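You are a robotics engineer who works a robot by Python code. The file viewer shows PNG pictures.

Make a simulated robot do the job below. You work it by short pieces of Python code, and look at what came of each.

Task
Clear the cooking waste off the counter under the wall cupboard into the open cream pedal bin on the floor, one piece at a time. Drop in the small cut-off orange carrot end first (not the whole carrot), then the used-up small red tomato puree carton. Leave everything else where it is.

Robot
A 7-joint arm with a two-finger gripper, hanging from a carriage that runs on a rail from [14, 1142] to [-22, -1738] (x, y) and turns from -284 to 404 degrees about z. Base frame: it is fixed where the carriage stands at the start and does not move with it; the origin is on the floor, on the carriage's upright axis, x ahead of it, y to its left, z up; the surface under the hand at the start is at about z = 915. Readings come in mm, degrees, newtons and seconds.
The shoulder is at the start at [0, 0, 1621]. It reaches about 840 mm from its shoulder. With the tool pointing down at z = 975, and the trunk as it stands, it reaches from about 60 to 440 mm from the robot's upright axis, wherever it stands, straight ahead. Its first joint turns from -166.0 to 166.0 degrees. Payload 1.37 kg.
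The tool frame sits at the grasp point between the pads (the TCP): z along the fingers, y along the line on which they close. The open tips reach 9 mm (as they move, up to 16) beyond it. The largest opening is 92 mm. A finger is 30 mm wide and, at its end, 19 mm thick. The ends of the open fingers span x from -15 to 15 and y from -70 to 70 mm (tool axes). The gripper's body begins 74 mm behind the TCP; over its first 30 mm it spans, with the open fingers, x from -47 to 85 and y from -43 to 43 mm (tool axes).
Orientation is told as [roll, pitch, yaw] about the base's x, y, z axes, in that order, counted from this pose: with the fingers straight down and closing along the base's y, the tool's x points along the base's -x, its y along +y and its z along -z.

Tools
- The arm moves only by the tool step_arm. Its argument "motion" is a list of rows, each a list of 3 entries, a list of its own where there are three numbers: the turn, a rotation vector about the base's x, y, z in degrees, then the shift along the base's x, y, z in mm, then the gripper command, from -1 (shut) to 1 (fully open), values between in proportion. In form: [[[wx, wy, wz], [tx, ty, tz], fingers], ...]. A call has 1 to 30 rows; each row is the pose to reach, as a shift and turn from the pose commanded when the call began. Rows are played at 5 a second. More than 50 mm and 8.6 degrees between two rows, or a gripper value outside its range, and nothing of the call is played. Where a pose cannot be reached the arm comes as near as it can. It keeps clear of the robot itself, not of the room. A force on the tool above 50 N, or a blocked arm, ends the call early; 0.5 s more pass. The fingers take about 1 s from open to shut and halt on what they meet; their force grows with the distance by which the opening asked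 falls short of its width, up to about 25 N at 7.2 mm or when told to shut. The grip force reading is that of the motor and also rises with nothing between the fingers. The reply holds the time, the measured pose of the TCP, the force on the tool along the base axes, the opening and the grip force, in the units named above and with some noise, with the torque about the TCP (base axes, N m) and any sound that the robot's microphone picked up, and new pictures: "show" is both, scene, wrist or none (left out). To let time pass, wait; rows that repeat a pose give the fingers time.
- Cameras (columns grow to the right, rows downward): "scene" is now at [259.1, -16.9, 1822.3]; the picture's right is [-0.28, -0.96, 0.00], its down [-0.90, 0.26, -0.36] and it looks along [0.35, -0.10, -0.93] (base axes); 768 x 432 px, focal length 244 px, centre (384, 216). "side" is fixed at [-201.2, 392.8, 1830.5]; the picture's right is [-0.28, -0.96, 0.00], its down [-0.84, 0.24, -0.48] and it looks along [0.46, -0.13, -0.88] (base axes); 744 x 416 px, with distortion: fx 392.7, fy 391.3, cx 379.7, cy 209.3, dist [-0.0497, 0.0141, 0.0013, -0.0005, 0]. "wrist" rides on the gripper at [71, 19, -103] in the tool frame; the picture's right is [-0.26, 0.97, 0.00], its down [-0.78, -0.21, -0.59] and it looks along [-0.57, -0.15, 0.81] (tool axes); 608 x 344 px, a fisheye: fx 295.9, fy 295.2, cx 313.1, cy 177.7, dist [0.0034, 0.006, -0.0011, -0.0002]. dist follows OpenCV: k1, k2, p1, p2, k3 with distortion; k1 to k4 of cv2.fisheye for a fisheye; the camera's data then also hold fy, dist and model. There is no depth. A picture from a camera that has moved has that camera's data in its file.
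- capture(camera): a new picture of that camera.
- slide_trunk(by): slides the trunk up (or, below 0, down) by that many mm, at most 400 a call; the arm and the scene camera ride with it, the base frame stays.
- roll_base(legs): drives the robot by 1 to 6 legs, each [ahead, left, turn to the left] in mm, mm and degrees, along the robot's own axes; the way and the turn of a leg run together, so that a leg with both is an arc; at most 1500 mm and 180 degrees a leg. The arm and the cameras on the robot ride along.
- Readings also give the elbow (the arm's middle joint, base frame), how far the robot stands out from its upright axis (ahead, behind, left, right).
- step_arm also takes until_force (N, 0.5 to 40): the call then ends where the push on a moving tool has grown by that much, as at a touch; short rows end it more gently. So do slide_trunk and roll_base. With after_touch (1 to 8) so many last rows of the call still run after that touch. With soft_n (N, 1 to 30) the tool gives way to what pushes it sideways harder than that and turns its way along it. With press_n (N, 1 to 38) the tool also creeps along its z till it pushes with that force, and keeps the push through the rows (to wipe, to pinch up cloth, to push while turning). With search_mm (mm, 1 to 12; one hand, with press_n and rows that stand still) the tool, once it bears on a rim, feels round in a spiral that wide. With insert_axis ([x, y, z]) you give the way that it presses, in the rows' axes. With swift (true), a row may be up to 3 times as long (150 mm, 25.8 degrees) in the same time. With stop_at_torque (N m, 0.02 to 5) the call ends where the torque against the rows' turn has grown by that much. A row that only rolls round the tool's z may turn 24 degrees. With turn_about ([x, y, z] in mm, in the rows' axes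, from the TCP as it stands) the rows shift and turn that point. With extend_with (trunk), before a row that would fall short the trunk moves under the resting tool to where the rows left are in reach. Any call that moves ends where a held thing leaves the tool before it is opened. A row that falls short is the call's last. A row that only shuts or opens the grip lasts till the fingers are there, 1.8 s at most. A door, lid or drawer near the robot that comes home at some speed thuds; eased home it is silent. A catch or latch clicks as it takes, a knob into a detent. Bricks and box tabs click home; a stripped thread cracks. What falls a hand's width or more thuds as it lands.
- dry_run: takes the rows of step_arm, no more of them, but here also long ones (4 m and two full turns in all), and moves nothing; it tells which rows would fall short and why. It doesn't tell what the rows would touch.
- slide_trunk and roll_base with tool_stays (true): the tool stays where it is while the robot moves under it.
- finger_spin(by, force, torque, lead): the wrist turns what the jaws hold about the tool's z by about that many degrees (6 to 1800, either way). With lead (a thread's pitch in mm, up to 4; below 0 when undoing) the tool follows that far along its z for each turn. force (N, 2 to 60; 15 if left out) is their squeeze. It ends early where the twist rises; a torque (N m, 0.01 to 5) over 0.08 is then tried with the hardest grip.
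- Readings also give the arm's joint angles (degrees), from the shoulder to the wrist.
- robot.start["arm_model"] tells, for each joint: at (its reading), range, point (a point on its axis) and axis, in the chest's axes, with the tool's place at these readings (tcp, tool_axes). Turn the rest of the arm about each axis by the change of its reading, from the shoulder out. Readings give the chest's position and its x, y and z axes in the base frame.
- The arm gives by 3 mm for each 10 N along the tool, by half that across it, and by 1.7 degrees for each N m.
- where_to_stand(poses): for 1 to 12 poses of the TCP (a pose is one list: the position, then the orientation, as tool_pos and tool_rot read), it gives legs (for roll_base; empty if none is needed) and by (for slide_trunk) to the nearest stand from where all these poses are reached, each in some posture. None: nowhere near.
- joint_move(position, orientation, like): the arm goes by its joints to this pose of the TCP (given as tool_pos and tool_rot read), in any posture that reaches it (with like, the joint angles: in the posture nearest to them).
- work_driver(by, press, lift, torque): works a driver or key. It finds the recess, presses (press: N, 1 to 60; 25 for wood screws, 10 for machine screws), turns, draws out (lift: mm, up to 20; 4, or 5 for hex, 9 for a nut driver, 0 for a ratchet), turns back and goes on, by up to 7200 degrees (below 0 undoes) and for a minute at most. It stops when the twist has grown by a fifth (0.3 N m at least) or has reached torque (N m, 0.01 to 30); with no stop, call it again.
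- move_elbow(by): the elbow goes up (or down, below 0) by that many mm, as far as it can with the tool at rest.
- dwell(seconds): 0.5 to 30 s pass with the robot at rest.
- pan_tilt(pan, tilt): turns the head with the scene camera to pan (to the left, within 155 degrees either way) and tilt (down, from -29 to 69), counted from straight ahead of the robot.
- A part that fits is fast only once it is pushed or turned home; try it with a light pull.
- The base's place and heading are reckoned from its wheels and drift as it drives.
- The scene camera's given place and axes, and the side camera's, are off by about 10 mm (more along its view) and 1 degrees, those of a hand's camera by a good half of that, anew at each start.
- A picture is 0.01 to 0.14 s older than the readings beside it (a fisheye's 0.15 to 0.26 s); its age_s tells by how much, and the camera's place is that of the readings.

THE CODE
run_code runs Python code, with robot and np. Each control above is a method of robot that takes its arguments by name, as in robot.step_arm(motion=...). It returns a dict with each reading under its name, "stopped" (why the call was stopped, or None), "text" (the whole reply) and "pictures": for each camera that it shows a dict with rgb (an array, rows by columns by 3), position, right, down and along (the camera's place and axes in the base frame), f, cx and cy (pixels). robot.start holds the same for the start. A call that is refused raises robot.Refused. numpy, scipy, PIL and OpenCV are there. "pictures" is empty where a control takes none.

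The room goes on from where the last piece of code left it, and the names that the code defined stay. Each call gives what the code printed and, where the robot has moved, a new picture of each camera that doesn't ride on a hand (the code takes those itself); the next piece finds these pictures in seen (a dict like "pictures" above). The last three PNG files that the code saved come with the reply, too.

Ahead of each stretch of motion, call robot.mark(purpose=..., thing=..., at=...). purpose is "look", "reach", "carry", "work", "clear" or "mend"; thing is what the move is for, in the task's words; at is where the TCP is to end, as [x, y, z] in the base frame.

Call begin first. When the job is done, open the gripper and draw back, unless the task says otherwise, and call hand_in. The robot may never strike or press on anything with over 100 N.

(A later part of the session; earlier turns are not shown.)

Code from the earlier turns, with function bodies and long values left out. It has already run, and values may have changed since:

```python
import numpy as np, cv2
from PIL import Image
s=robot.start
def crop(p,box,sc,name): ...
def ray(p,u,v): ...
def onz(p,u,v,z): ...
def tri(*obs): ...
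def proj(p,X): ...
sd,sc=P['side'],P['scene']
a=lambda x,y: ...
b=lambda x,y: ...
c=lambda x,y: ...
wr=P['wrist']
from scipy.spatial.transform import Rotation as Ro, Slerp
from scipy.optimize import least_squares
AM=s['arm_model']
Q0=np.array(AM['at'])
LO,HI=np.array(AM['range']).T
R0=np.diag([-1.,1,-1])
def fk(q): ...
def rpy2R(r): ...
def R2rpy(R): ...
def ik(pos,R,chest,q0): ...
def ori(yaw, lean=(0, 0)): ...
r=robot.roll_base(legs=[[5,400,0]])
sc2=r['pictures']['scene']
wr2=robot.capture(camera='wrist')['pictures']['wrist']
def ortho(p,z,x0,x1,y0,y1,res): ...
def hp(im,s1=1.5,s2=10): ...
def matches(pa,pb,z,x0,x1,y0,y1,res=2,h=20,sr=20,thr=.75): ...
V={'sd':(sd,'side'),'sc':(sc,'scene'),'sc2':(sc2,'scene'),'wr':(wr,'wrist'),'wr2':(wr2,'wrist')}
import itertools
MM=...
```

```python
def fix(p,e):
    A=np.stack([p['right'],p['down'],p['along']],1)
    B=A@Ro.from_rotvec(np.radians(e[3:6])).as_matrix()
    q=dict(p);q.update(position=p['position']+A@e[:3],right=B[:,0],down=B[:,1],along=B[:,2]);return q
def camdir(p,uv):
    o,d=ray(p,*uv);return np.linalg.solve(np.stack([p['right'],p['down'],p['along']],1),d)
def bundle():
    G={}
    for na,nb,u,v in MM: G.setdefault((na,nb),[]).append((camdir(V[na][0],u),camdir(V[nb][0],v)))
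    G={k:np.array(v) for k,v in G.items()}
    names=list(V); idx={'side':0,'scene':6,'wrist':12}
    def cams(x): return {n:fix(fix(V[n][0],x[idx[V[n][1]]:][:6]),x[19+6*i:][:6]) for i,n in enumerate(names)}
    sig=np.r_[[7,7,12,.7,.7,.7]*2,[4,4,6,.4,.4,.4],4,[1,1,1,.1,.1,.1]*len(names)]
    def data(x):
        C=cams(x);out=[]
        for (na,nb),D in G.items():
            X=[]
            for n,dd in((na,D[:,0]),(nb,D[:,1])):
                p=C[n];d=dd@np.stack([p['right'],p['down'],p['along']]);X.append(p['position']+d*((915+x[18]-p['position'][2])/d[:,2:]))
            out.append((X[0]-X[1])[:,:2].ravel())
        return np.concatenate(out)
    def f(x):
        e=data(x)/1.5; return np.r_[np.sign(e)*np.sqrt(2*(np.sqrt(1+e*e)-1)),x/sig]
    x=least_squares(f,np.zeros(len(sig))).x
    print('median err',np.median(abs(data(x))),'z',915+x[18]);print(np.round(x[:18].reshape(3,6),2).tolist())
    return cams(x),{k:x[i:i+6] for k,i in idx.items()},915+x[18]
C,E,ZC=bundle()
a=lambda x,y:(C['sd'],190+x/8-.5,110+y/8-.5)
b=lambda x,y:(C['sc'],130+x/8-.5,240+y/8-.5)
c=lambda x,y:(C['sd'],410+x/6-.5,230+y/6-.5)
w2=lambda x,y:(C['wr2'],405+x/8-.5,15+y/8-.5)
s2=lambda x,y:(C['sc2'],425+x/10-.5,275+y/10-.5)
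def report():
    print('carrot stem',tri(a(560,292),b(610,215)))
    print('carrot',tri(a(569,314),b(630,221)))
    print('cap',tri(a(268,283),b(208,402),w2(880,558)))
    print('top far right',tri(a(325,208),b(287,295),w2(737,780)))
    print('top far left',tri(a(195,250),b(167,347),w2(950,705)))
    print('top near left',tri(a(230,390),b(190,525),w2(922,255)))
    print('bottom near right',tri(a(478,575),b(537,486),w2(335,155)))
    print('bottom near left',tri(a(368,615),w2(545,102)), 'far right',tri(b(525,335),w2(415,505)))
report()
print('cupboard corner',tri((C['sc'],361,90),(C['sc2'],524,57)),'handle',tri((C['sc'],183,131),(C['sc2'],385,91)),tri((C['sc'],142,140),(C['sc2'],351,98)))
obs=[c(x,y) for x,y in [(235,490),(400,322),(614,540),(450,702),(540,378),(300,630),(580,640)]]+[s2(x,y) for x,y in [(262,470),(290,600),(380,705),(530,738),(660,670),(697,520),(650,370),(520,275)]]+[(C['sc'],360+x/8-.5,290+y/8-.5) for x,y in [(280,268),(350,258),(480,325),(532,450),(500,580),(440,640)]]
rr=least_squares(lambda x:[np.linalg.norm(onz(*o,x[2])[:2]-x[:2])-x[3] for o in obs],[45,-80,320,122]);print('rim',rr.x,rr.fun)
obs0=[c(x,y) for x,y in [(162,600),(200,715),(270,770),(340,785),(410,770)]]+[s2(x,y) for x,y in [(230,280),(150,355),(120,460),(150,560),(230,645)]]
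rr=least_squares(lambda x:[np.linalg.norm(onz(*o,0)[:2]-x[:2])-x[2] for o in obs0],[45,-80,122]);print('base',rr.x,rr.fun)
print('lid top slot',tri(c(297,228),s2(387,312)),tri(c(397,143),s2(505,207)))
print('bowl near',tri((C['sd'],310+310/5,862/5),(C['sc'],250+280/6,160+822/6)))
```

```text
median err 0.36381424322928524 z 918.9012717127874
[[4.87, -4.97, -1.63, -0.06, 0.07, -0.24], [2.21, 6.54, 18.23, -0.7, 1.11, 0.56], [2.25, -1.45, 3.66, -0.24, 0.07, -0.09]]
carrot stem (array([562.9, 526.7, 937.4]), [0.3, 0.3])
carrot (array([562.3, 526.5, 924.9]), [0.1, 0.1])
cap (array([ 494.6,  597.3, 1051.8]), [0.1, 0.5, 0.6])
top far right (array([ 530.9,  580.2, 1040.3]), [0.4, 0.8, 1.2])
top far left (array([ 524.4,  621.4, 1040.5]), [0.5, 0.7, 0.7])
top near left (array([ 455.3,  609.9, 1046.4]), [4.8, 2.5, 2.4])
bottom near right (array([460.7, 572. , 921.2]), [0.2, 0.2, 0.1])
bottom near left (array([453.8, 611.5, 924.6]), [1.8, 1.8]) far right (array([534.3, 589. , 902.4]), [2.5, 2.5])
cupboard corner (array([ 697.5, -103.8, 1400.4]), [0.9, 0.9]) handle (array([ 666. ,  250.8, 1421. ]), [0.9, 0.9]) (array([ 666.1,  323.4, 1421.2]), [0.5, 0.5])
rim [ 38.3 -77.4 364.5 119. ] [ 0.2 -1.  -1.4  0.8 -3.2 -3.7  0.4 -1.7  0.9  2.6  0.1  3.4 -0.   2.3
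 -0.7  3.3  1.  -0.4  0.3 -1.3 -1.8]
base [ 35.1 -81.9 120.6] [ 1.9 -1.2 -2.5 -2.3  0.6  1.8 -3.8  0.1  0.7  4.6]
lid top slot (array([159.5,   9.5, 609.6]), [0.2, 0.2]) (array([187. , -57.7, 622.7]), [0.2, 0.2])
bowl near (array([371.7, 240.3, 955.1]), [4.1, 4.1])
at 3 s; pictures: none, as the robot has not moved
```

```python
from scipy.interpolate import CubicSpline
from scipy.spatial.transform import RotationSpline
def plan(cur,wps,g0,g1,vmax=40,wmax=7.5,n=None,ramp=.22):
    ps=np.array([cur['tool_pos']]+[w[0] for w in wps],float)
    Rs=Ro.from_matrix([rpy2R(cur['tool_rot'])]+[w[1] for w in wps])
    seg=np.maximum(np.linalg.norm(np.diff(ps,axis=0),axis=1)/vmax,np.degrees((Rs[1:]*Rs[:-1].inv()).magnitude())/wmax)
    t=np.r_[0,np.cumsum(seg)]
    cs=CubicSpline(t,ps,bc_type='natural');rs=RotationSpline(t,Rs)
    n=n or int(min(30,max(3,np.ceil(t[-1]/(1-ramp)))))
    u=(np.arange(n)+.5)/n;v=np.minimum(1,np.minimum(u,1-u)/ramp);tt=np.cumsum(v)/v.sum()*t[-1]
    return [[np.degrees((rs(x)*Rs[0].inv()).as_rotvec()).round(2).tolist(),(cs(x)-ps[0]).round(1).tolist(),float(g0+(g1-g0)*min(1,(i+1)/min(n,4)))] for i,x in enumerate(tt)]
def wristpic(name='c.png'):
    p=fix(robot.capture(camera='wrist')['pictures']['wrist'],E['wrist'])
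    Image.fromarray(p['rgb']).resize((1216,688),Image.BICUBIC).save(name);return p
RC=ori(92,(0,-10))
rows=plan(r,[([562,514,1285],RC)],1,.25)
print(len(rows)); print(robot.dry_run(motion=rows)['text'])
for pos in ([562,514,995],[562,526,931]):
    q,e=ik(np.array(pos),RC,np.array([5,400,1331]),Q0);print(q,e,fk(q)[2]+[5,400,1331])
```

```text
16
every row is in reach
[ -13.8   50.9    3.    53.8   10.1 -105.1  -75.4] 0.018145383639347746 [[   5.   400.  1429.3]
 [   5.   400.  1331. ]
 [ 122.5  428.8 1232.8]
 [ 265.   463.7 1169.2]
 [ 361.6  487.3 1164.3]
 [ 562.   475.2 1214.6]
 [ 562.   487.4 1145.7]]
[-15.   52.5  -2.   45.8   9.7 -93.6 -76.2] 0.027942389848916928 [[   5.   400.  1429.3]
 [   5.   400.  1331. ]
 [ 124.5  431.9 1236.2]
 [ 262.2  468.7 1163.9]
 [ 355.4  493.6 1139.2]
 [ 562.   487.2 1150.6]
 [ 562.   499.4 1081.7]]
at 3 s; pictures: scene, side
```

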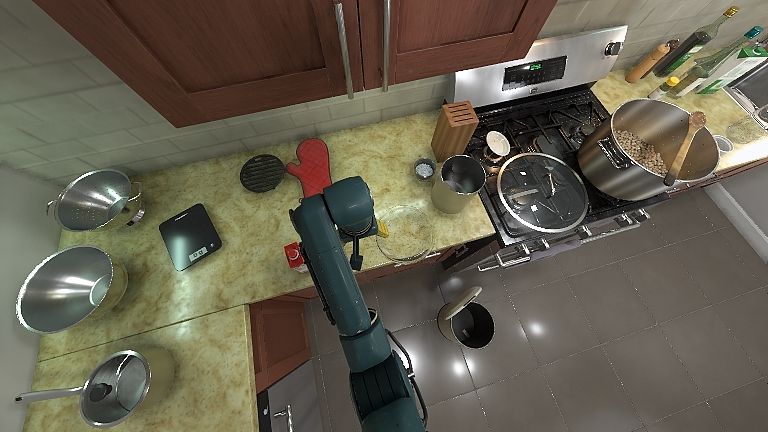

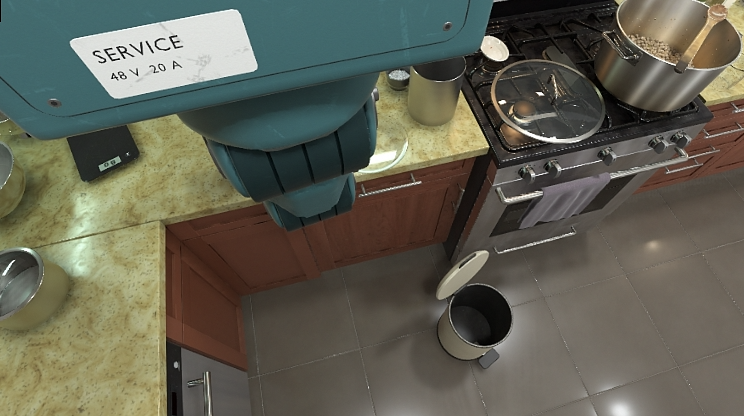

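```python
robot.mark(purpose="reach",thing="small cut-off orange carrot end",at=[562,526,932])
r=robot.step_arm(motion=rows); print(r['text'])
wr3raw=robot.capture(camera='wrist')['pictures']['wrist']; wr3=fix(wr3raw,E['wrist'])
Image.fromarray(wr3['rgb']).resize((1216,688),Image.BICUBIC).save('c.png')
print(proj(wr3,[[562.3,526.5,925],[562.9,526.7,937.4],[494.6,597.3,1051.8],[530.9,580.2,1040.3]])*2)
```

```text
time: 6.1
tool_pos: [560.7, 515.2, 1284.4]
tool_rot: [-0.1, -9.8, 91.7]
force: [-0.1, -0.3, -0.9]
wrist_torque: [0.02, -0.01, -0.03]
opening: 59.0
grip_force: 2.4
joint angles: [-13.7, 49.9, 5.7, 51.6, 9.9, -104.7, -75.1]
elbow: [262.4, 464.0, 1463.9]
joints allow a turn about the tool's z of: [240.0, -90.0]
trunk travel left (down, up): [-660.0, 0.0]
robot x, y, heading: [3.8, 401.7, 0.3]
stands out: [606.0, 94.0, 179.0, 125.0]
chest position: [5.1, 400.6, 1621.7]
chest axes: [[1.0, 0.0032, -0.0001], [-0.0032, 1.0, 0.0], [0.0001, 0.0, 1.0]]
head pan, tilt: [-16.0, 68.8]
[[605.   12.9]
 [604.4  17. ]
 [745.9 148.2]
 [679.7 126.7]]
at 6 s; pictures: scene, side, c.png
```

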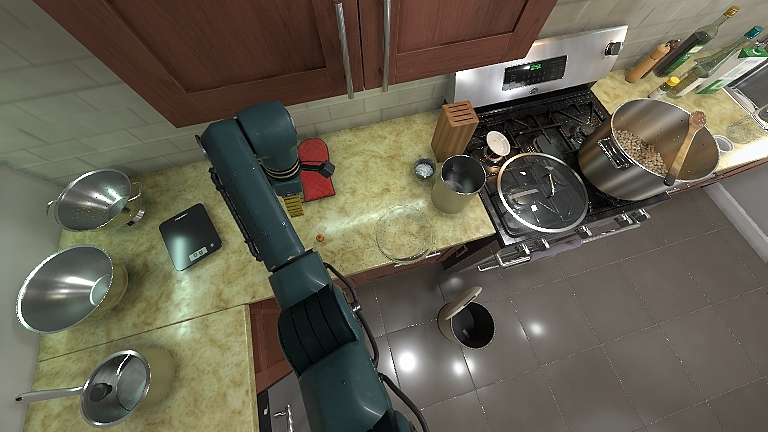

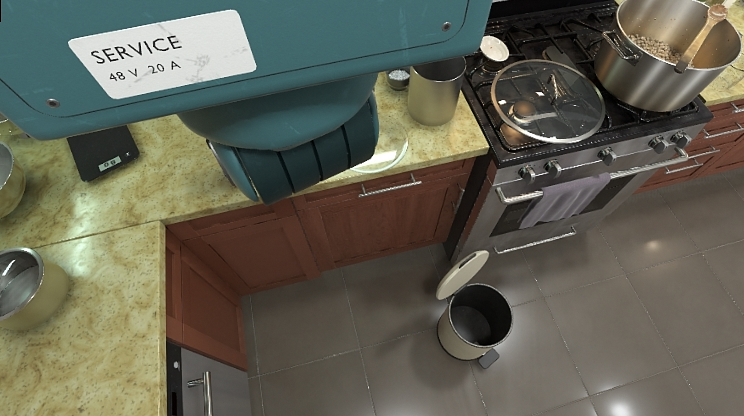

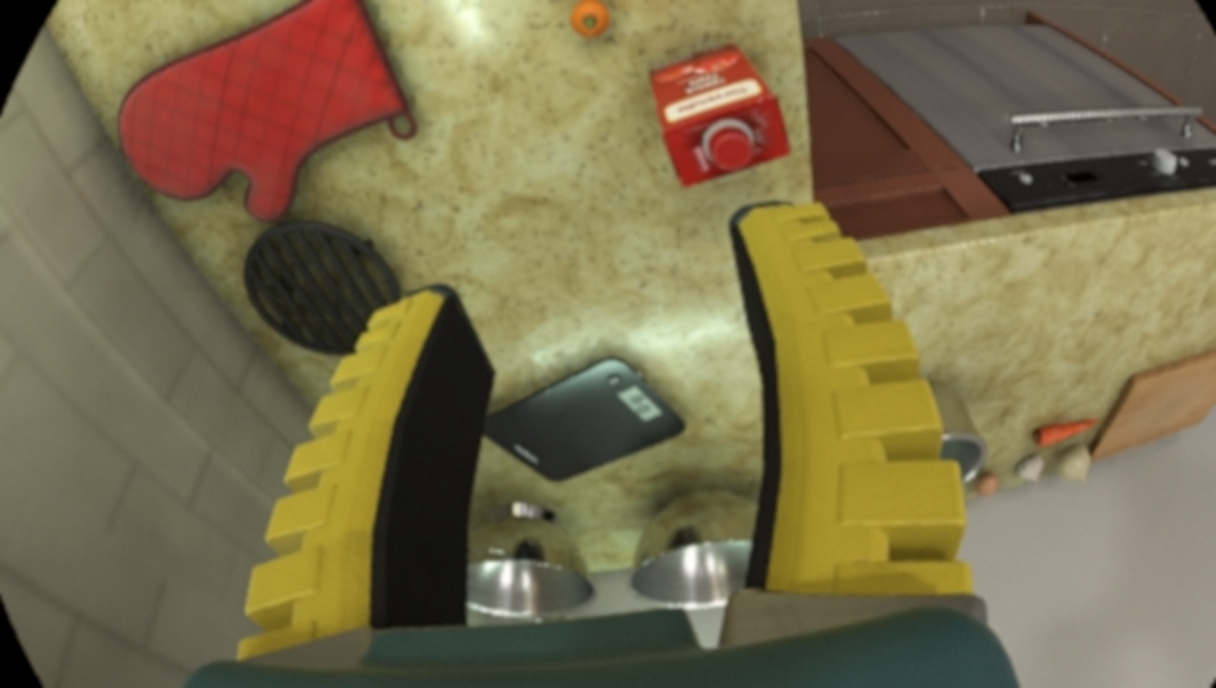

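```python
wr3raw=robot.capture(camera='wrist')['pictures']['wrist']
def addview(n,p,kind,others,**kw):
    V[n]=(p,kind)
    for o in others:
        m=matches(C[o],fix(p,E[kind]),ZC,*kw.get('box',(360,1050,-150,1200)),res=kw.get('res',2))
        print(o,len(m),end='; '); MM.extend((o,n,u,v) for u,v in m)
addview('wr3',wr3raw,'wrist',['sd','sc','sc2','wr2'])
C,E,ZC=bundle();report()
print(proj(C['wr3'],[tri(a(569,314),b(630,221))[0],tri(a(560,292),b(610,215))[0]])*2)
crop(wr3raw,(270,0,410,100),8,'c.png')
```

```text
sd 44; sc 43; sc2 50; wr2 11; median err 0.43328476362560764 z 919.9132451298094
[[-0.46, -5.94, 0.62, 0.02, 0.05, -0.18], [-3.14, 7.46, 18.97, -0.53, 1.1, 0.67], [7.96, -1.0, 5.29, -0.35, 0.01, 0.31]]
carrot stem (array([566.8, 531. , 938.3]), [0.3, 0.3])
carrot (array([566.3, 530.9, 925.8]), [0.1, 0.1])
cap (array([ 498.4,  601.5, 1052.7]), [0.1, 0.5, 0.6])
top far right (array([ 534.6,  584.5, 1041.2]), [0.4, 0.8, 1.2])
top far left (array([ 528.3,  625.6, 1041.4]), [0.5, 0.7, 0.8])
top near left (array([ 459.2,  614.2, 1047.1]), [4.8, 2.5, 2.4])
bottom near right (array([464.8, 576.4, 922. ]), [0.2, 0.2, 0.0])
bottom near left (array([458.1, 615.9, 925.3]), [1.8, 1.8]) far right (array([538.6, 593.5, 903. ]), [2.5, 2.5])
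[[588.4  17.9]
 [587.7  22.1]]
at 6 s; pictures: c.png
```

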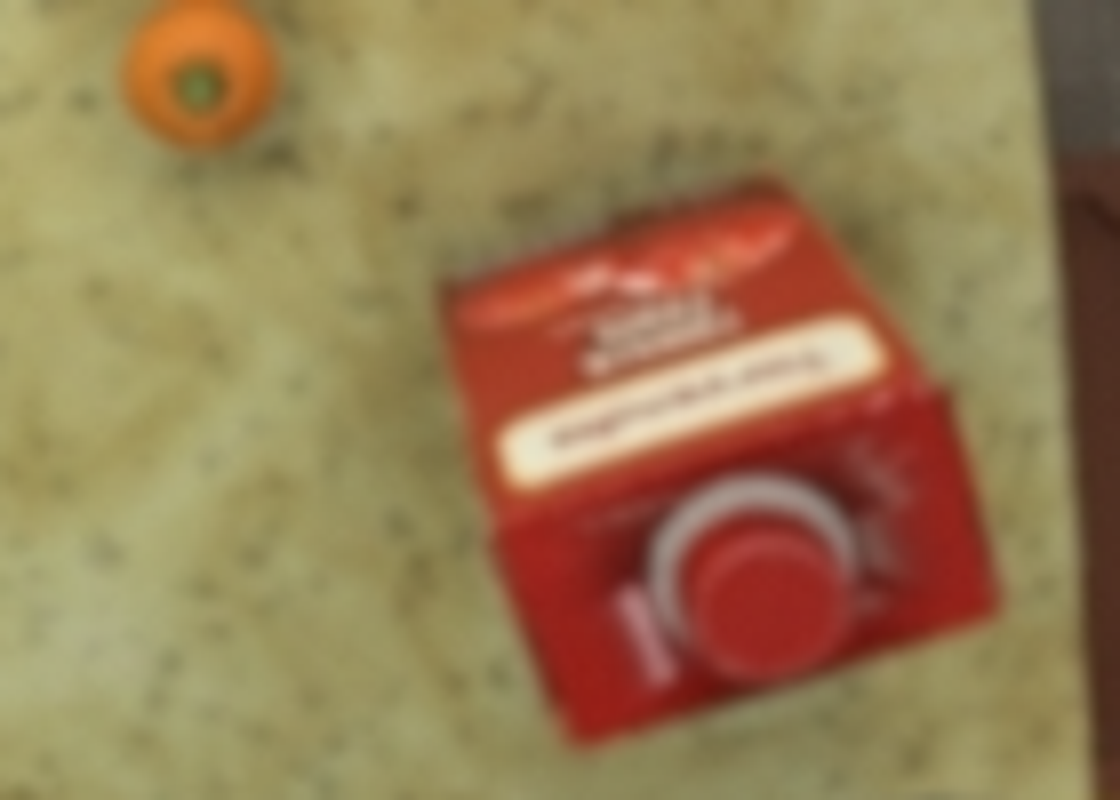

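```python
robot.mark(purpose="reach",thing="small cut-off orange carrot end",at=[566,531,933])
r=robot.slide_trunk(by=-290); print(r['text'])
import time; time.sleep(.3)
wr4raw=robot.capture(camera='wrist')['pictures']['wrist']
Image.fromarray(wr4raw['rgb']).resize((1216,688),Image.BICUBIC).save('c.png')
print(proj(fix(wr4raw,E['wrist']),[[566.3,530.9,925.8],[566.8,531,938.3]])*2)
```

```text
time: 10.1
tool_pos: [562.7, 514.7, 996.1]
tool_rot: [-0.4, -9.9, 92.2]
force: [0.4, 0.0, 0.1]
wrist_torque: [0.02, 0.02, -0.01]
opening: 59.0
grip_force: 1.6
joint angles: [-13.7, 51.1, 2.7, 53.8, 9.9, -105.1, -75.5]
elbow: [266.0, 464.4, 1170.9]
trunk travel left (down, up): [-370.0, 290.0]
robot x, y, heading: [3.8, 401.7, 0.3]
stands out: [606.0, 94.0, 179.0, 125.0]
chest position: [5.3, 400.0, 1330.6]
chest axes: [[1.0, 0.0032, 0.0], [-0.0032, 1.0, 0.0], [0.0, 0.0, 1.0]]
head pan, tilt: [-16.0, 68.8]
[[588.9 223.9]
 [587.1 247.5]]
at 10 s; pictures: scene, side, c.png
```

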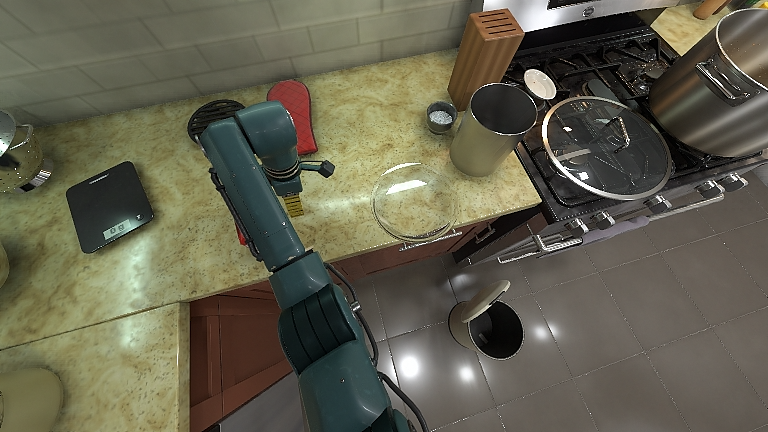

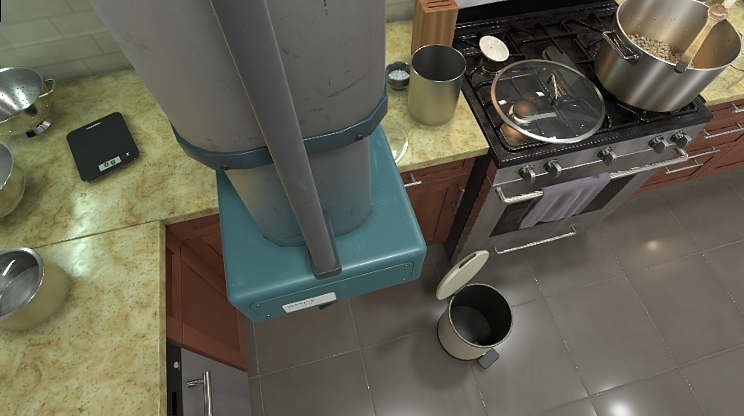

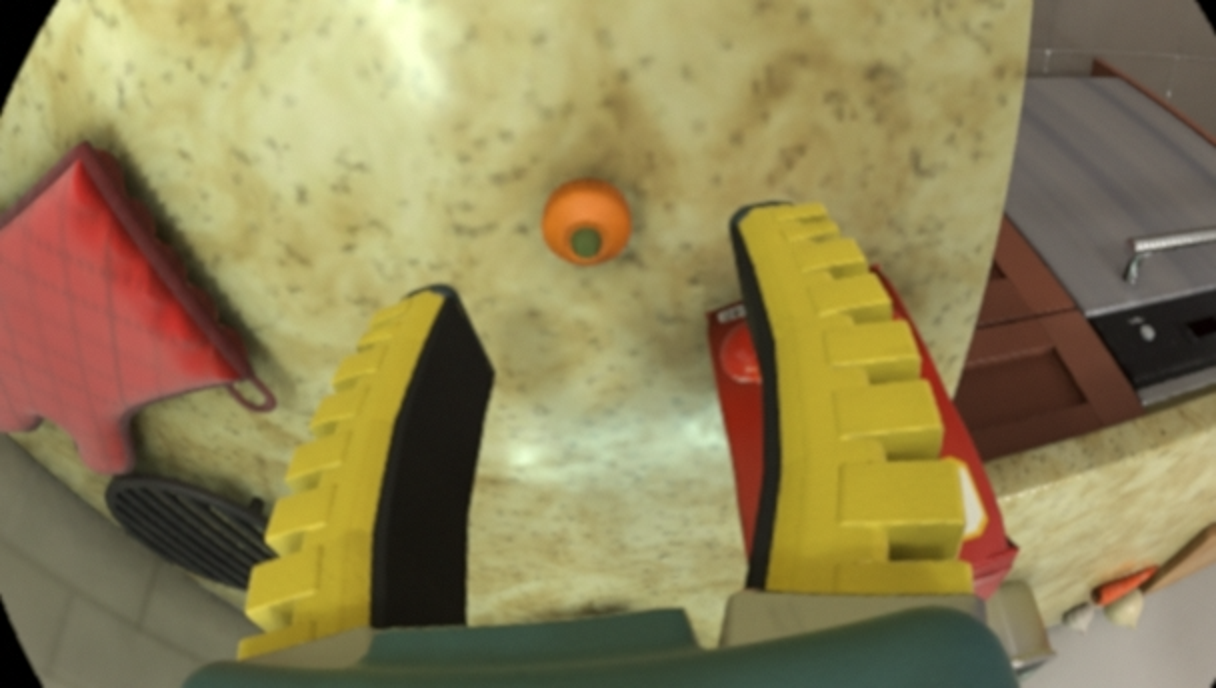

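```python
addview('wr4',wr4raw,'wrist',['wr2','wr3'],box=(400,760,300,760),res=1.2)
addview('sc4',seen['scene'],'scene',['sd','sc2','wr2'])
C,E,ZC=bundle();report()
print('stem',tri((C['wr3'],270+199/8-.5,88/8-.5),(C['wr4'],586/2-.5,242/2-.5),a(560,292),b(610,215)))
for z in (ZC,ZC+4): print([onz(C['wr4'],u/2-.5,v/2-.5,z) for u,v in [(542,223),(632,223),(587,178),(587,267)]])
Rt=rpy2R(r['tool_rot']);tp=np.array(r['tool_pos'])
im=np.array(Image.fromarray(wr4raw['rgb']).crop((170,70,440,220)).resize((1350,750),Image.BICUBIC))
for cam,col in((wr4raw,(0,0,255)),(fix(wr4raw,E['wrist']),(255,0,255))):
    for sy in(-1,1):
        for z in (9,16):
            uv=proj(cam,[tp+Rt@[x,sy*29.5,z] for x in(-15,15)]);uv=((uv+.5-[170,70])*5).astype(int)
            cv2.line(im,tuple(uv[0].tolist()),tuple(uv[1].tolist()),col,1)
Image.fromarray(im).save('c.png')
```

```text
wr2 3; wr3 9; sd 162; sc2 151; wr2 106; median err 0.35117165908917514 z 918.4051812045585
[[0.73, -4.48, -3.19, 0.07, 0.01, -0.16], [-0.74, 6.88, 15.11, -0.43, 1.04, 0.7], [7.69, 0.17, 4.95, -0.41, -0.02, 0.29]]
carrot stem (array([568.8, 532.1, 937. ]), [0.3, 0.3])
carrot (array([568.3, 531.9, 924.4]), [0.1, 0.1])
cap (array([ 499.9,  602.9, 1051.9]), [0.2, 0.4, 0.4])
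top far right (array([ 536.3,  585.7, 1040.5]), [0.5, 0.8, 1.2])
top far left (array([ 530. ,  627.1, 1040.6]), [0.5, 0.8, 0.8])
top near left (array([ 460.5,  615.6, 1046.3]), [4.7, 2.5, 2.3])
bottom near right (array([466.4, 577.7, 920.4]), [0.1, 0.2, 0.1])
bottom near left (array([459.6, 617.5, 923.6]), [1.9, 1.9]) far right (array([540.5, 594.9, 901.4]), [2.6, 2.6])
stem (array([567.9, 531.4, 937.9]), [0.2, 0.8, 0.3, 0.9])
[array([582.9, 532.6, 918.4]), array([554.1, 540.5, 918.4]), array([564. , 520.1, 918.4]), array([573.5, 554.5, 918.4])]
[array([581.8, 530.2, 922.4]), array([553.7, 537.9, 922.4]), array([563.4, 518. , 922.4]), array([572.6, 551.6, 922.4])]
at 10 s; pictures: c.png
```

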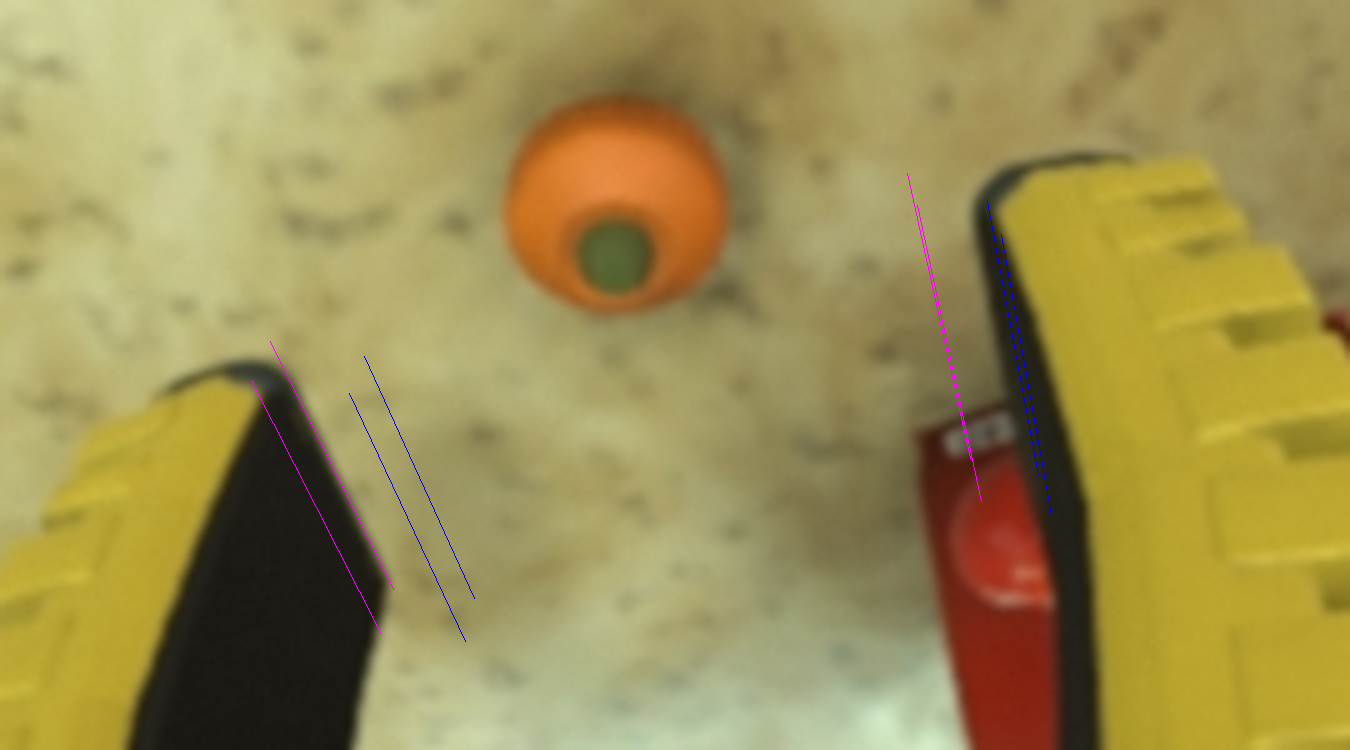

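```python
robot.mark(purpose="reach",thing="small cut-off orange carrot end",at=[569,529,935])
rows=plan(r,[([569.3,529,935],RC)],.25,.25,n=5)
r=robot.step_arm(motion=rows,until_force=4); print(r['text'])
time.sleep(.25)
w=wristpic()
```

```text
time: 13.1
tool_pos: [567.8, 530.1, 933.3]
tool_rot: [-0.1, -9.9, 91.7]
force: [0.1, 0.2, 0.8]
wrist_torque: [-0.01, -0.01, 0.01]
opening: 59.0
grip_force: 1.6
joint angles: [-15.0, 55.7, -3.8, 42.2, 9.5, -91.6, -76.0]
elbow: [268.2, 473.1, 1175.8]
joints allow a turn about the tool's z of: [240.0, -90.0]
trunk travel left (down, up): [-370.0, 290.0]
robot x, y, heading: [3.8, 401.7, 0.3]
stands out: [612.0, 94.0, 193.0, 125.0]
chest position: [5.2, 399.9, 1330.6]
chest axes: [[1.0, 0.0032, -0.0001], [-0.0032, 1.0, 0.0], [0.0001, 0.0, 1.0]]
head pan, tilt: [-16.0, 68.8]
at 13 s; pictures: scene, side, c.png
```

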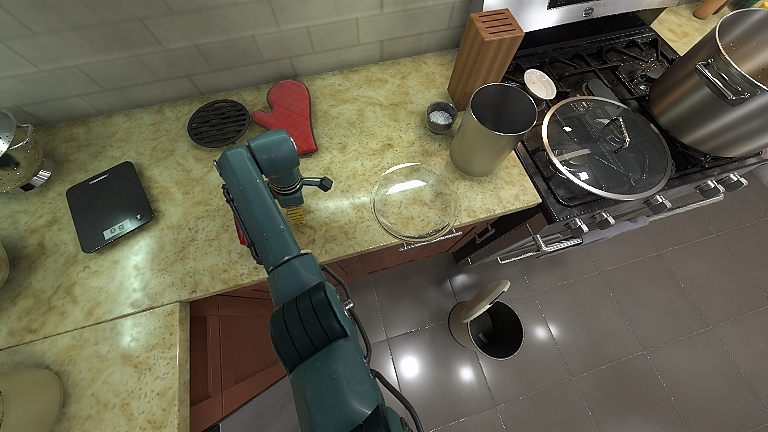

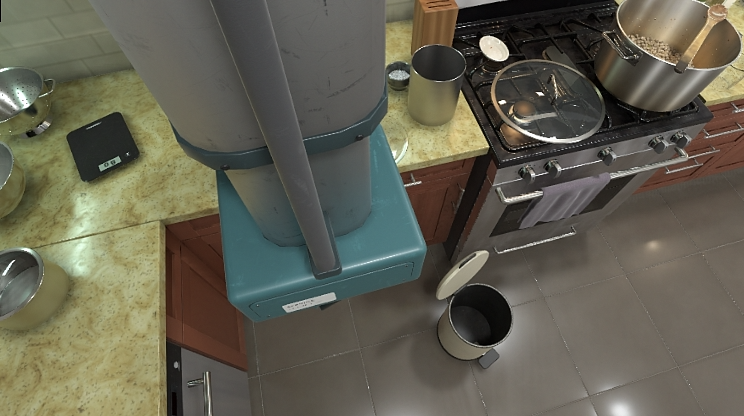

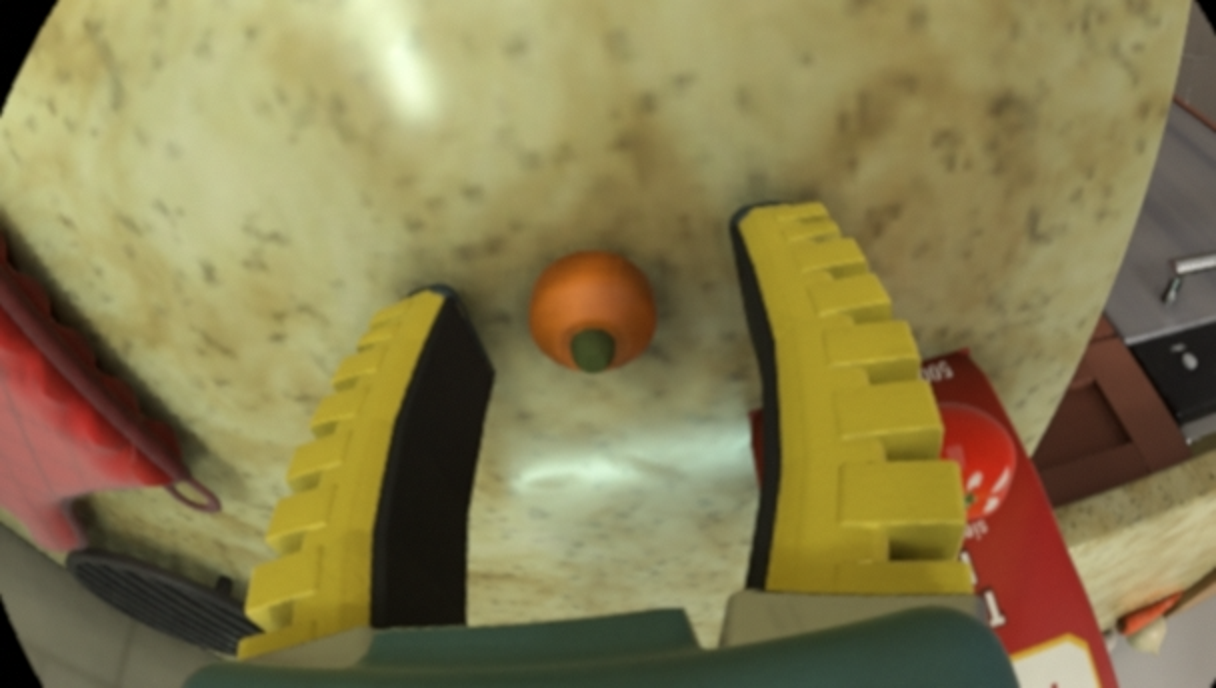

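```python
r=robot.step_arm(motion=[[[0,0,0],[0,0,0],-1]]); print(r['text'])
time.sleep(.25)
w=wristpic()
c=lambda x,y:(C['sd'],410+x/6-.5,230+y/6-.5)
obs=[c(x,y) for x,y in [(235,490),(400,322),(614,540),(450,702),(540,378),(300,630),(580,640)]]+[s2(x,y) for x,y in [(262,470),(290,600),(380,705),(530,738),(660,670),(697,520),(650,370),(520,275)]]+[(C['sc'],360+x/8-.5,290+y/8-.5) for x,y in [(280,268),(350,258),(480,325),(532,450),(500,580),(440,640)]]
rr=least_squares(lambda x:[np.linalg.norm(onz(*o,x[2])[:2]-x[:2])-x[3] for o in obs],[45,-80,320,122]);print('rim',rr.x)
print('lid top slot',tri(c(297,228),s2(387,312)),tri(c(397,143),s2(505,207)))
ob=[(C['wr2'],u/2,v/2) for u,v in [(277,190),(320,95),(420,65),(520,108),(577,220),(535,320),(440,355)]]+[(C['sc4'],u,v) for u,v in [(371,205),(415,163),(420,244),(385,228)]]+[(C['sd'],310+x/5,y/5) for x,y in [(102,720),(165,825),(310,865),(440,812),(492,700)]]
rr=least_squares(lambda x:[np.linalg.norm(onz(*o,x[2])[:2]-x[:2])-x[3] for o in ob],[470,240,960,100]);print('bowl',rr.x,rr.fun)
print('oven handle end',tri((C['sd'],440+258/4,100+405/4),(C['sc'],250+977/6,160+790/6)))
```

```text
time: 13.9
tool_pos: [568.5, 529.1, 934.7]
tool_rot: [-0.2, -10.0, 91.8]
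force: [-1.8, -0.2, 4.8]
mean force: [-0.68, 0.11, 1.6]
wrist_torque: [0.07, 0.04, -0.01]
opening: 13.6
grip_force: 28.0
joint angles: [-15.0, 55.7, -3.6, 42.5, 9.6, -91.9, -76.0]
elbow: [268.2, 473.1, 1175.8]
joints allow a turn about the tool's z of: [240.0, -90.0]
trunk travel left (down, up): [-370.0, 290.0]
robot x, y, heading: [3.8, 401.6, 0.3]
stands out: [605.0, 94.0, 193.0, 125.0]
chest position: [5.4, 400.0, 1330.7]
chest axes: [[1.0, 0.0032, 0.0001], [-0.0032, 1.0, 0.0], [-0.0001, 0.0, 1.0]]
head pan, tilt: [-16.0, 68.8]
rim [ 43.4 -74.1 356.8 119.5]
lid top slot (array([164.8,  12.9, 603.9]), [0.1, 0.1]) (array([192.3, -54.7, 617.3]), [0.4, 0.4])
bowl [485.7 227.7 956.3 111.5] [-1.8  1.2  0.9  1.5  3.3  1.9  1.1  0.6 -2.3  3.8 -4.4 -2.9 -2.4 -0.4
 -0.8  0.7]
oven handle end (array([ 281.9, -156.3,  769.6]), [1.2, 1.2])
at 14 s; pictures: scene, side, c.png
```

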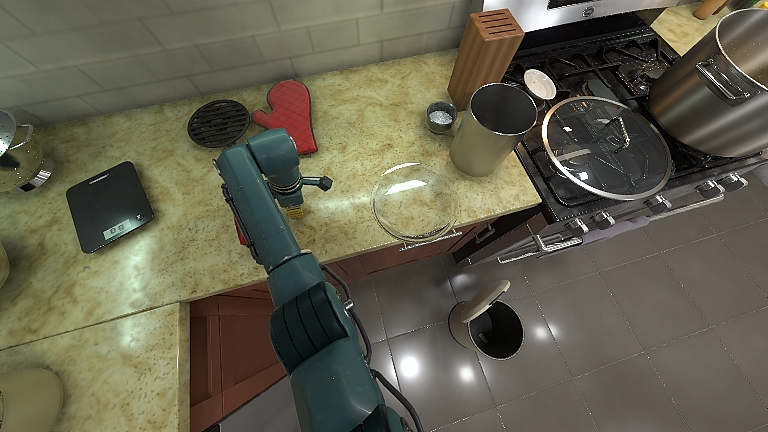

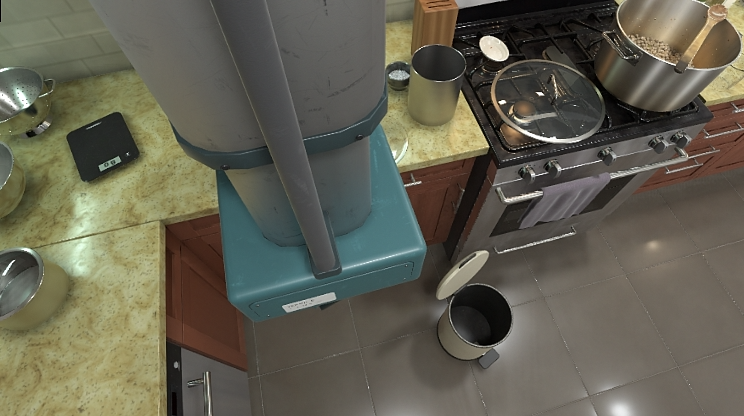

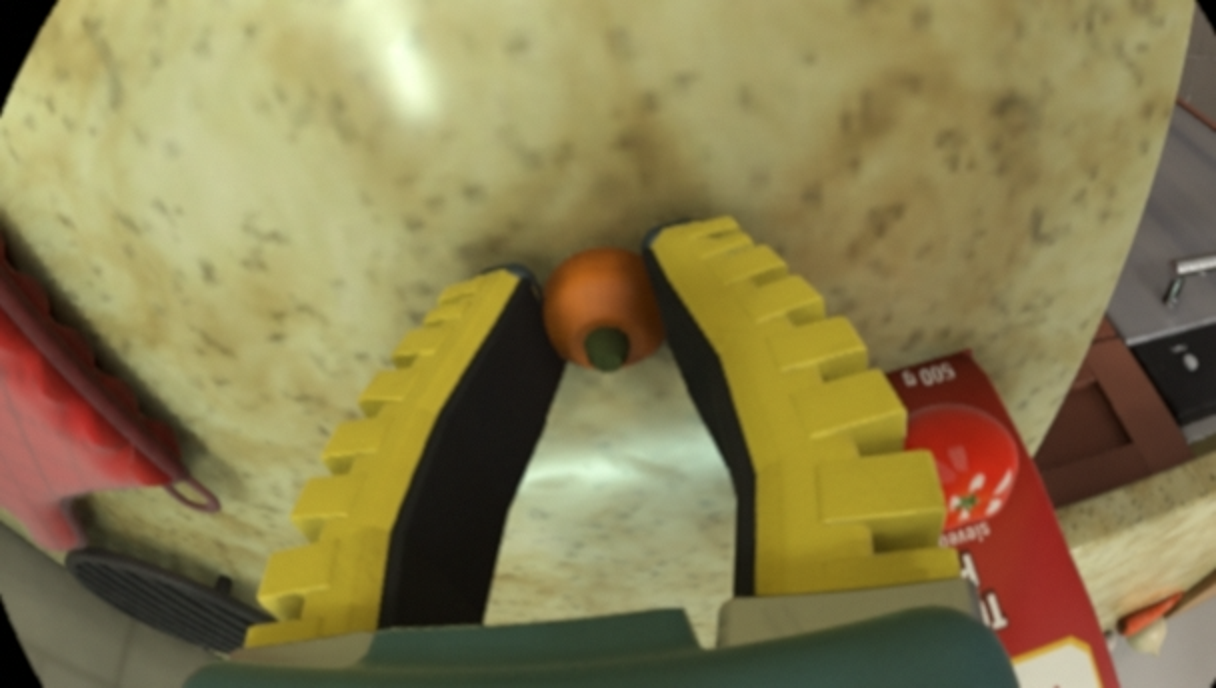

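```python
Rt=rpy2R(r['tool_rot']);tp=np.array(r['tool_pos'])
def ontool(p,u,v,x=15):
    o,d=ray(p,u,v);o=Rt.T@(o-tp);d=Rt.T@d;return o+d*(x-o[0])/d[0]
for uv in [(522,275),(480,340),(440,412),(395,520),(380,620),(648,248),(685,303),(720,357),(752,470),(755,590)]:
    print(uv,ontool(w,uv[0]/2,uv[1]/2))
crop(w,(190,90,420,260),5,'c.png')
print(robot.capture(camera='wrist').get('opening'))
```

```text
(522, 275) [15.  -9.9  6. ]
(480, 340) [ 15.  -14.7 -15.4]
(440, 412) [ 15.  -17.8 -33.6]
(395, 520) [ 15.  -19.3 -54.7]
(380, 620) [ 15. -17. -70.]
(648, 248) [15.  16.5  3.8]
(685, 303) [ 15.   21.9 -19. ]
(720, 357) [ 15.   25.5 -34.8]
(752, 470) [ 15.   26.5 -56. ]
(755, 590) [ 15.   24.6 -71.1]
None
at 14 s; pictures: c.png
```

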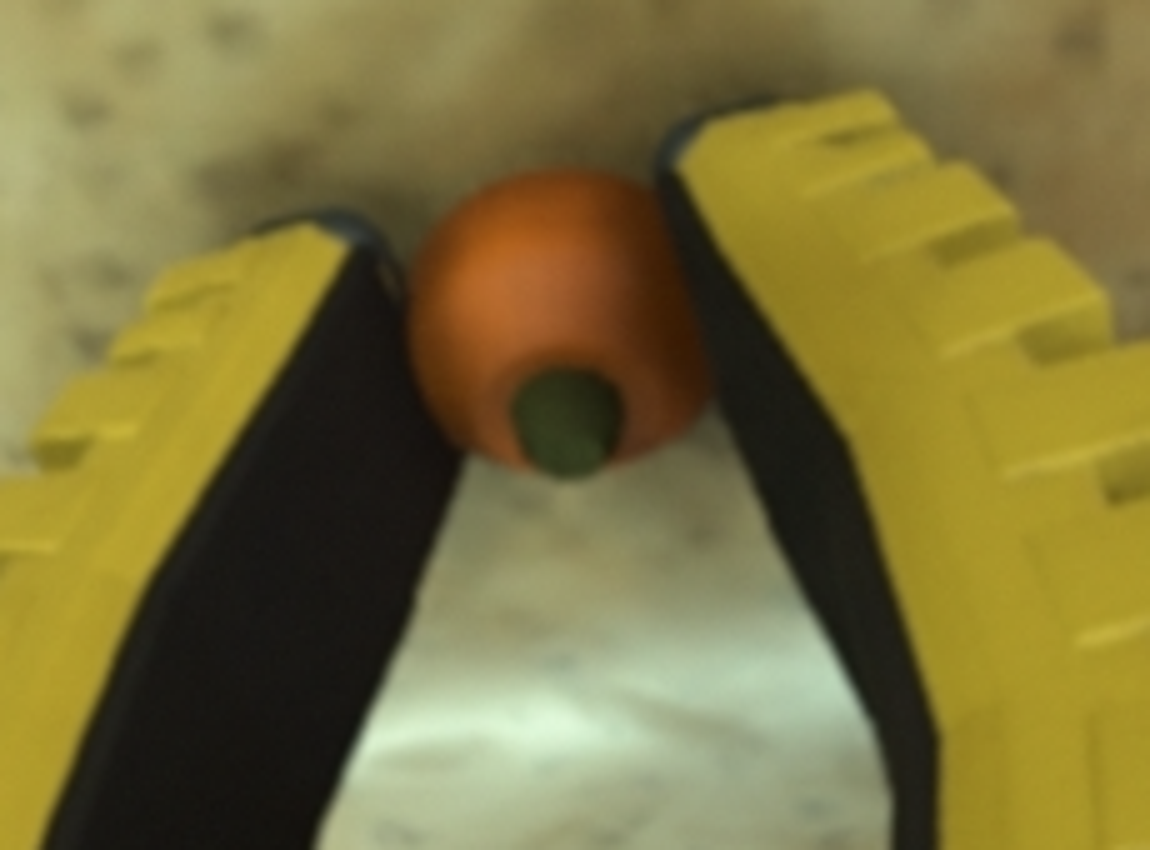

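```python
BIN=np.array([41,-76]);RIM=361
def spheres(q,chest,held=None,op=40):
    p,R,pts=fk(q);p=p+chest;pts=pts+chest;S=[]
    for sy in(-1,1):
        for z,yy,rad in((0,op/2+10,18),(-30,op/2+16,20),(-60,40,22)): S.append(('finger',p+R@[0,sy*yy,z],rad))
    for z in(-105,-140,-180,-222): S.append(('hand',p+R@[0,0,z],50))
    S.append(('cam',p+R@[78,21,-115],22))
    J6=np.array(AM['point'][5]);ax=np.array(AM['axis'][5])
    _,R6,_=fk(np.r_[q[:5],Q0[5:]]);lat=R6@np.array(AM['tool_axes'])@(-ax)
    wl=pts[5]+60*lat
    S.append(('wristcap',pts[5]+100*lat,42))
    for t in np.linspace(0,1,6): S.append(('fore',pts[4]*(1-t)+(wl+15*lat)*t,50))
    S+= [('elbow',pts[3],65),('elbow',(pts[3]+pts[4])/2,60),('upper',pts[2],70)]
    for h in held or []: S.append(('held',p+R@h[0],h[1]))
    return S
def boxd(X,c,h,yaw=0):
    d=abs(Ro.from_euler('z',-yaw,degrees=True).apply(X-np.array(c)))-h;return np.linalg.norm(np.maximum(d,0))+min(d.max(),0)
def cyld(X,c,ax,rad,hh):
    v=X-np.array(c);t=v@ax;return np.hypot(max(np.linalg.norm(v-t*ax)-rad,0),max(abs(t)-hh,0))
Z=np.array([0,0,1.]);LN=np.array([np.cos(.385),np.sin(.385),0])
OB={'carton':lambda X:boxd(X,[498,602,985],np.array([36,21,68]),8),'bowl':lambda X:cyld(X,[486,228,940],Z,115,25),'pot':lambda X:cyld(X,[600,-10,995],Z,75,85),
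'counter':lambda X:boxd(X,[695,400,458],np.array([310,2000,458])),'stove':lambda X:boxd(X,[650,-500,465],np.array([380,385,465])),
'lid':lambda X:cyld(X,[172,-23,490],LN,128,15),'rim':lambda X:np.hypot(np.linalg.norm(X[:2]-BIN)-118,max(X[2]-RIM,0))}
def check(cur,rows,held=None,dz=0,skip=(),op=40,first=0):
    q=np.array(cur['joint angles']);ch=np.array(cur['chest position']);best={};emax=0
    def upd(q,ch,i):
        for nm,X,rad in spheres(q,ch,held,op):
            for o,f in OB.items():
                d=f(X)-rad
                if o not in skip and d<best.get(o,(1e9,))[0]: best[o]=(round(d),nm,i)
    for i,(wv,t,g) in enumerate(rows):
        q,e=ik(np.array(cur['tool_pos'])+t,Ro.from_rotvec(np.radians(wv)).as_matrix()@rpy2R(cur['tool_rot']),ch,q);emax=max(emax,e)
        if i>=first: upd(q,ch,i)
    for z in np.linspace(0,dz,10): upd(q,ch+[0,0,z],'trunk')
    T=np.array([[0,0,0]]+[x[1] for x in rows])
    print(len(rows),'rows, max step',np.linalg.norm(np.diff(T,axis=0),axis=1).max().round(),'ik err',round(emax,1),'q',q);print(best)
RB=ori(10,(-18,12))
rows=plan(r,[([564,516,985],RC),([505,425,1030],ori(82,(-5,-7))),([385,255,1025],ori(58,(-13,0))),([255,95,975],ori(38,(-16,6))),([120,-20,860],ori(20,(-18,10))),([32,-80,725],RB)],-1,-1,vmax=44,ramp=.17)
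check(r,rows,dz=-365,first=3)
print(np.array([x[1] for x in rows])+r['tool_pos'])
print(robot.dry_run(motion=rows)['text'])
```

```text
27 rows, max step 48.0 ik err 0.0 q [  88.1   20.3   17.4   32.8   20.4  -59.1 -106.9]
{'carton': (63, 'finger', 3), 'bowl': (39, 'finger', 10), 'pot': (208, 'finger', 12), 'counter': (67, 'finger', 3), 'stove': (121, 'finger', 18), 'lid': (56, 'fore', 'trunk'), 'rim': (54, 'finger', 'trunk')}
[[ 568.4  528.3  939.6]
 [ 568.   525.8  954.3]
 [ 565.8  519.6  976.9]
 [ 556.9  503.7 1001.1]
 [ 536.4  471.6 1019.7]
 [ 510.1  432.5 1028.9]
 [ 483.6  393.8 1033.3]
 [ 458.3  357.4 1034.6]
 [ 433.7  322.5 1033.3]
 [ 409.3  288.4 1030. ]
 [ 384.7  254.6 1024.9]
 [ 359.5  220.6 1018.6]
 [ 333.6  186.7 1010.6]
 [ 307.   153.5 1000.6]
 [ 279.7  121.6  988.2]
 [ 251.7   91.6  973.1]
 [ 223.1   63.8  954.8]
 [ 194.5   38.4  933.6]
 [ 166.4   15.2  909.4]
 [ 139.4   -5.7  882.3]
 [ 114.   -24.3  852.5]
 [  90.5  -40.9  820.2]
 [  68.8  -55.7  786.8]
 [  52.5  -66.5  760. ]
 [  41.1  -74.   740.6]
 [  34.3  -78.5  728.9]
 [  32.   -80.   725. ]]
every row is in reach
at 14 s; pictures: scene, side
```

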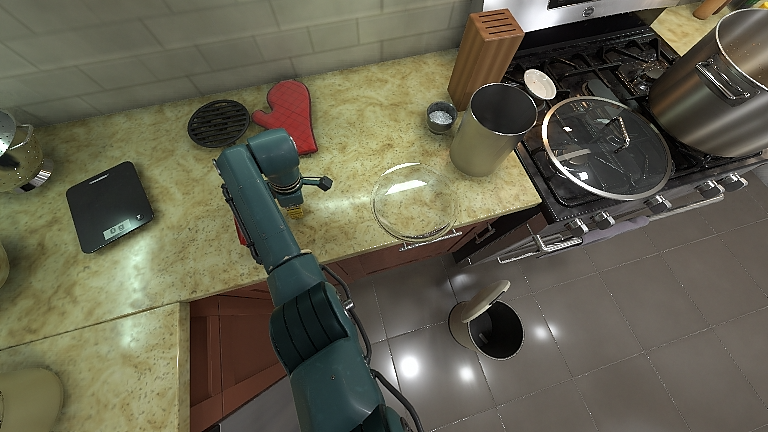

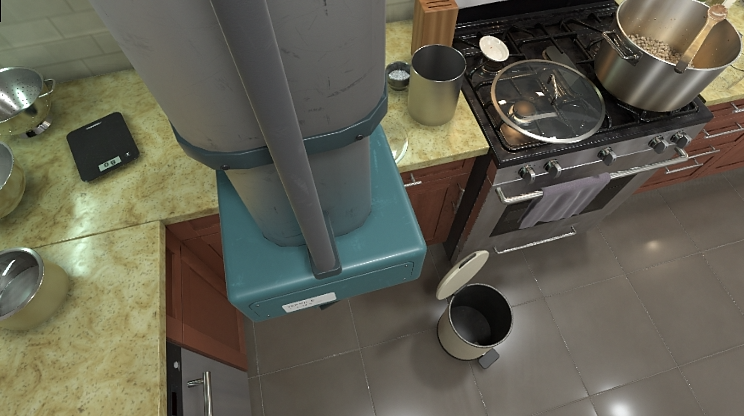

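```python
robot.mark(purpose="carry",thing="small cut-off orange carrot end",at=[32,-80,360])
r=robot.step_arm(motion=rows); print(r['text'])
time.sleep(.2)
w=wristpic()
```

```text
time: 20.0
tool_pos: [33.2, -79.5, 726.4]
tool_rot: [-15.3, -15.6, 11.9]
force: [-0.6, 0.3, -0.3]
wrist_torque: [0.0, -0.04, 0.01]
opening: 12.2
grip_force: 28.7
joint angles: [88.2, 21.5, 13.1, 36.8, 20.3, -59.9, -106.4]
elbow: [11.4, 226.0, 1077.2]
joints allow a turn about the tool's z of: [280.0, -60.0]
trunk travel left (down, up): [-370.0, 290.0]
robot x, y, heading: [3.8, 401.7, 0.3]
stands out: [298.0, 107.0, 106.0, 514.0]
chest position: [5.3, 400.0, 1330.6]
chest axes: [[1.0, 0.0032, 0.0], [-0.0032, 1.0, 0.0], [0.0, 0.0, 1.0]]
head pan, tilt: [-16.0, 68.8]
at 20 s; pictures: scene, side, c.png
```

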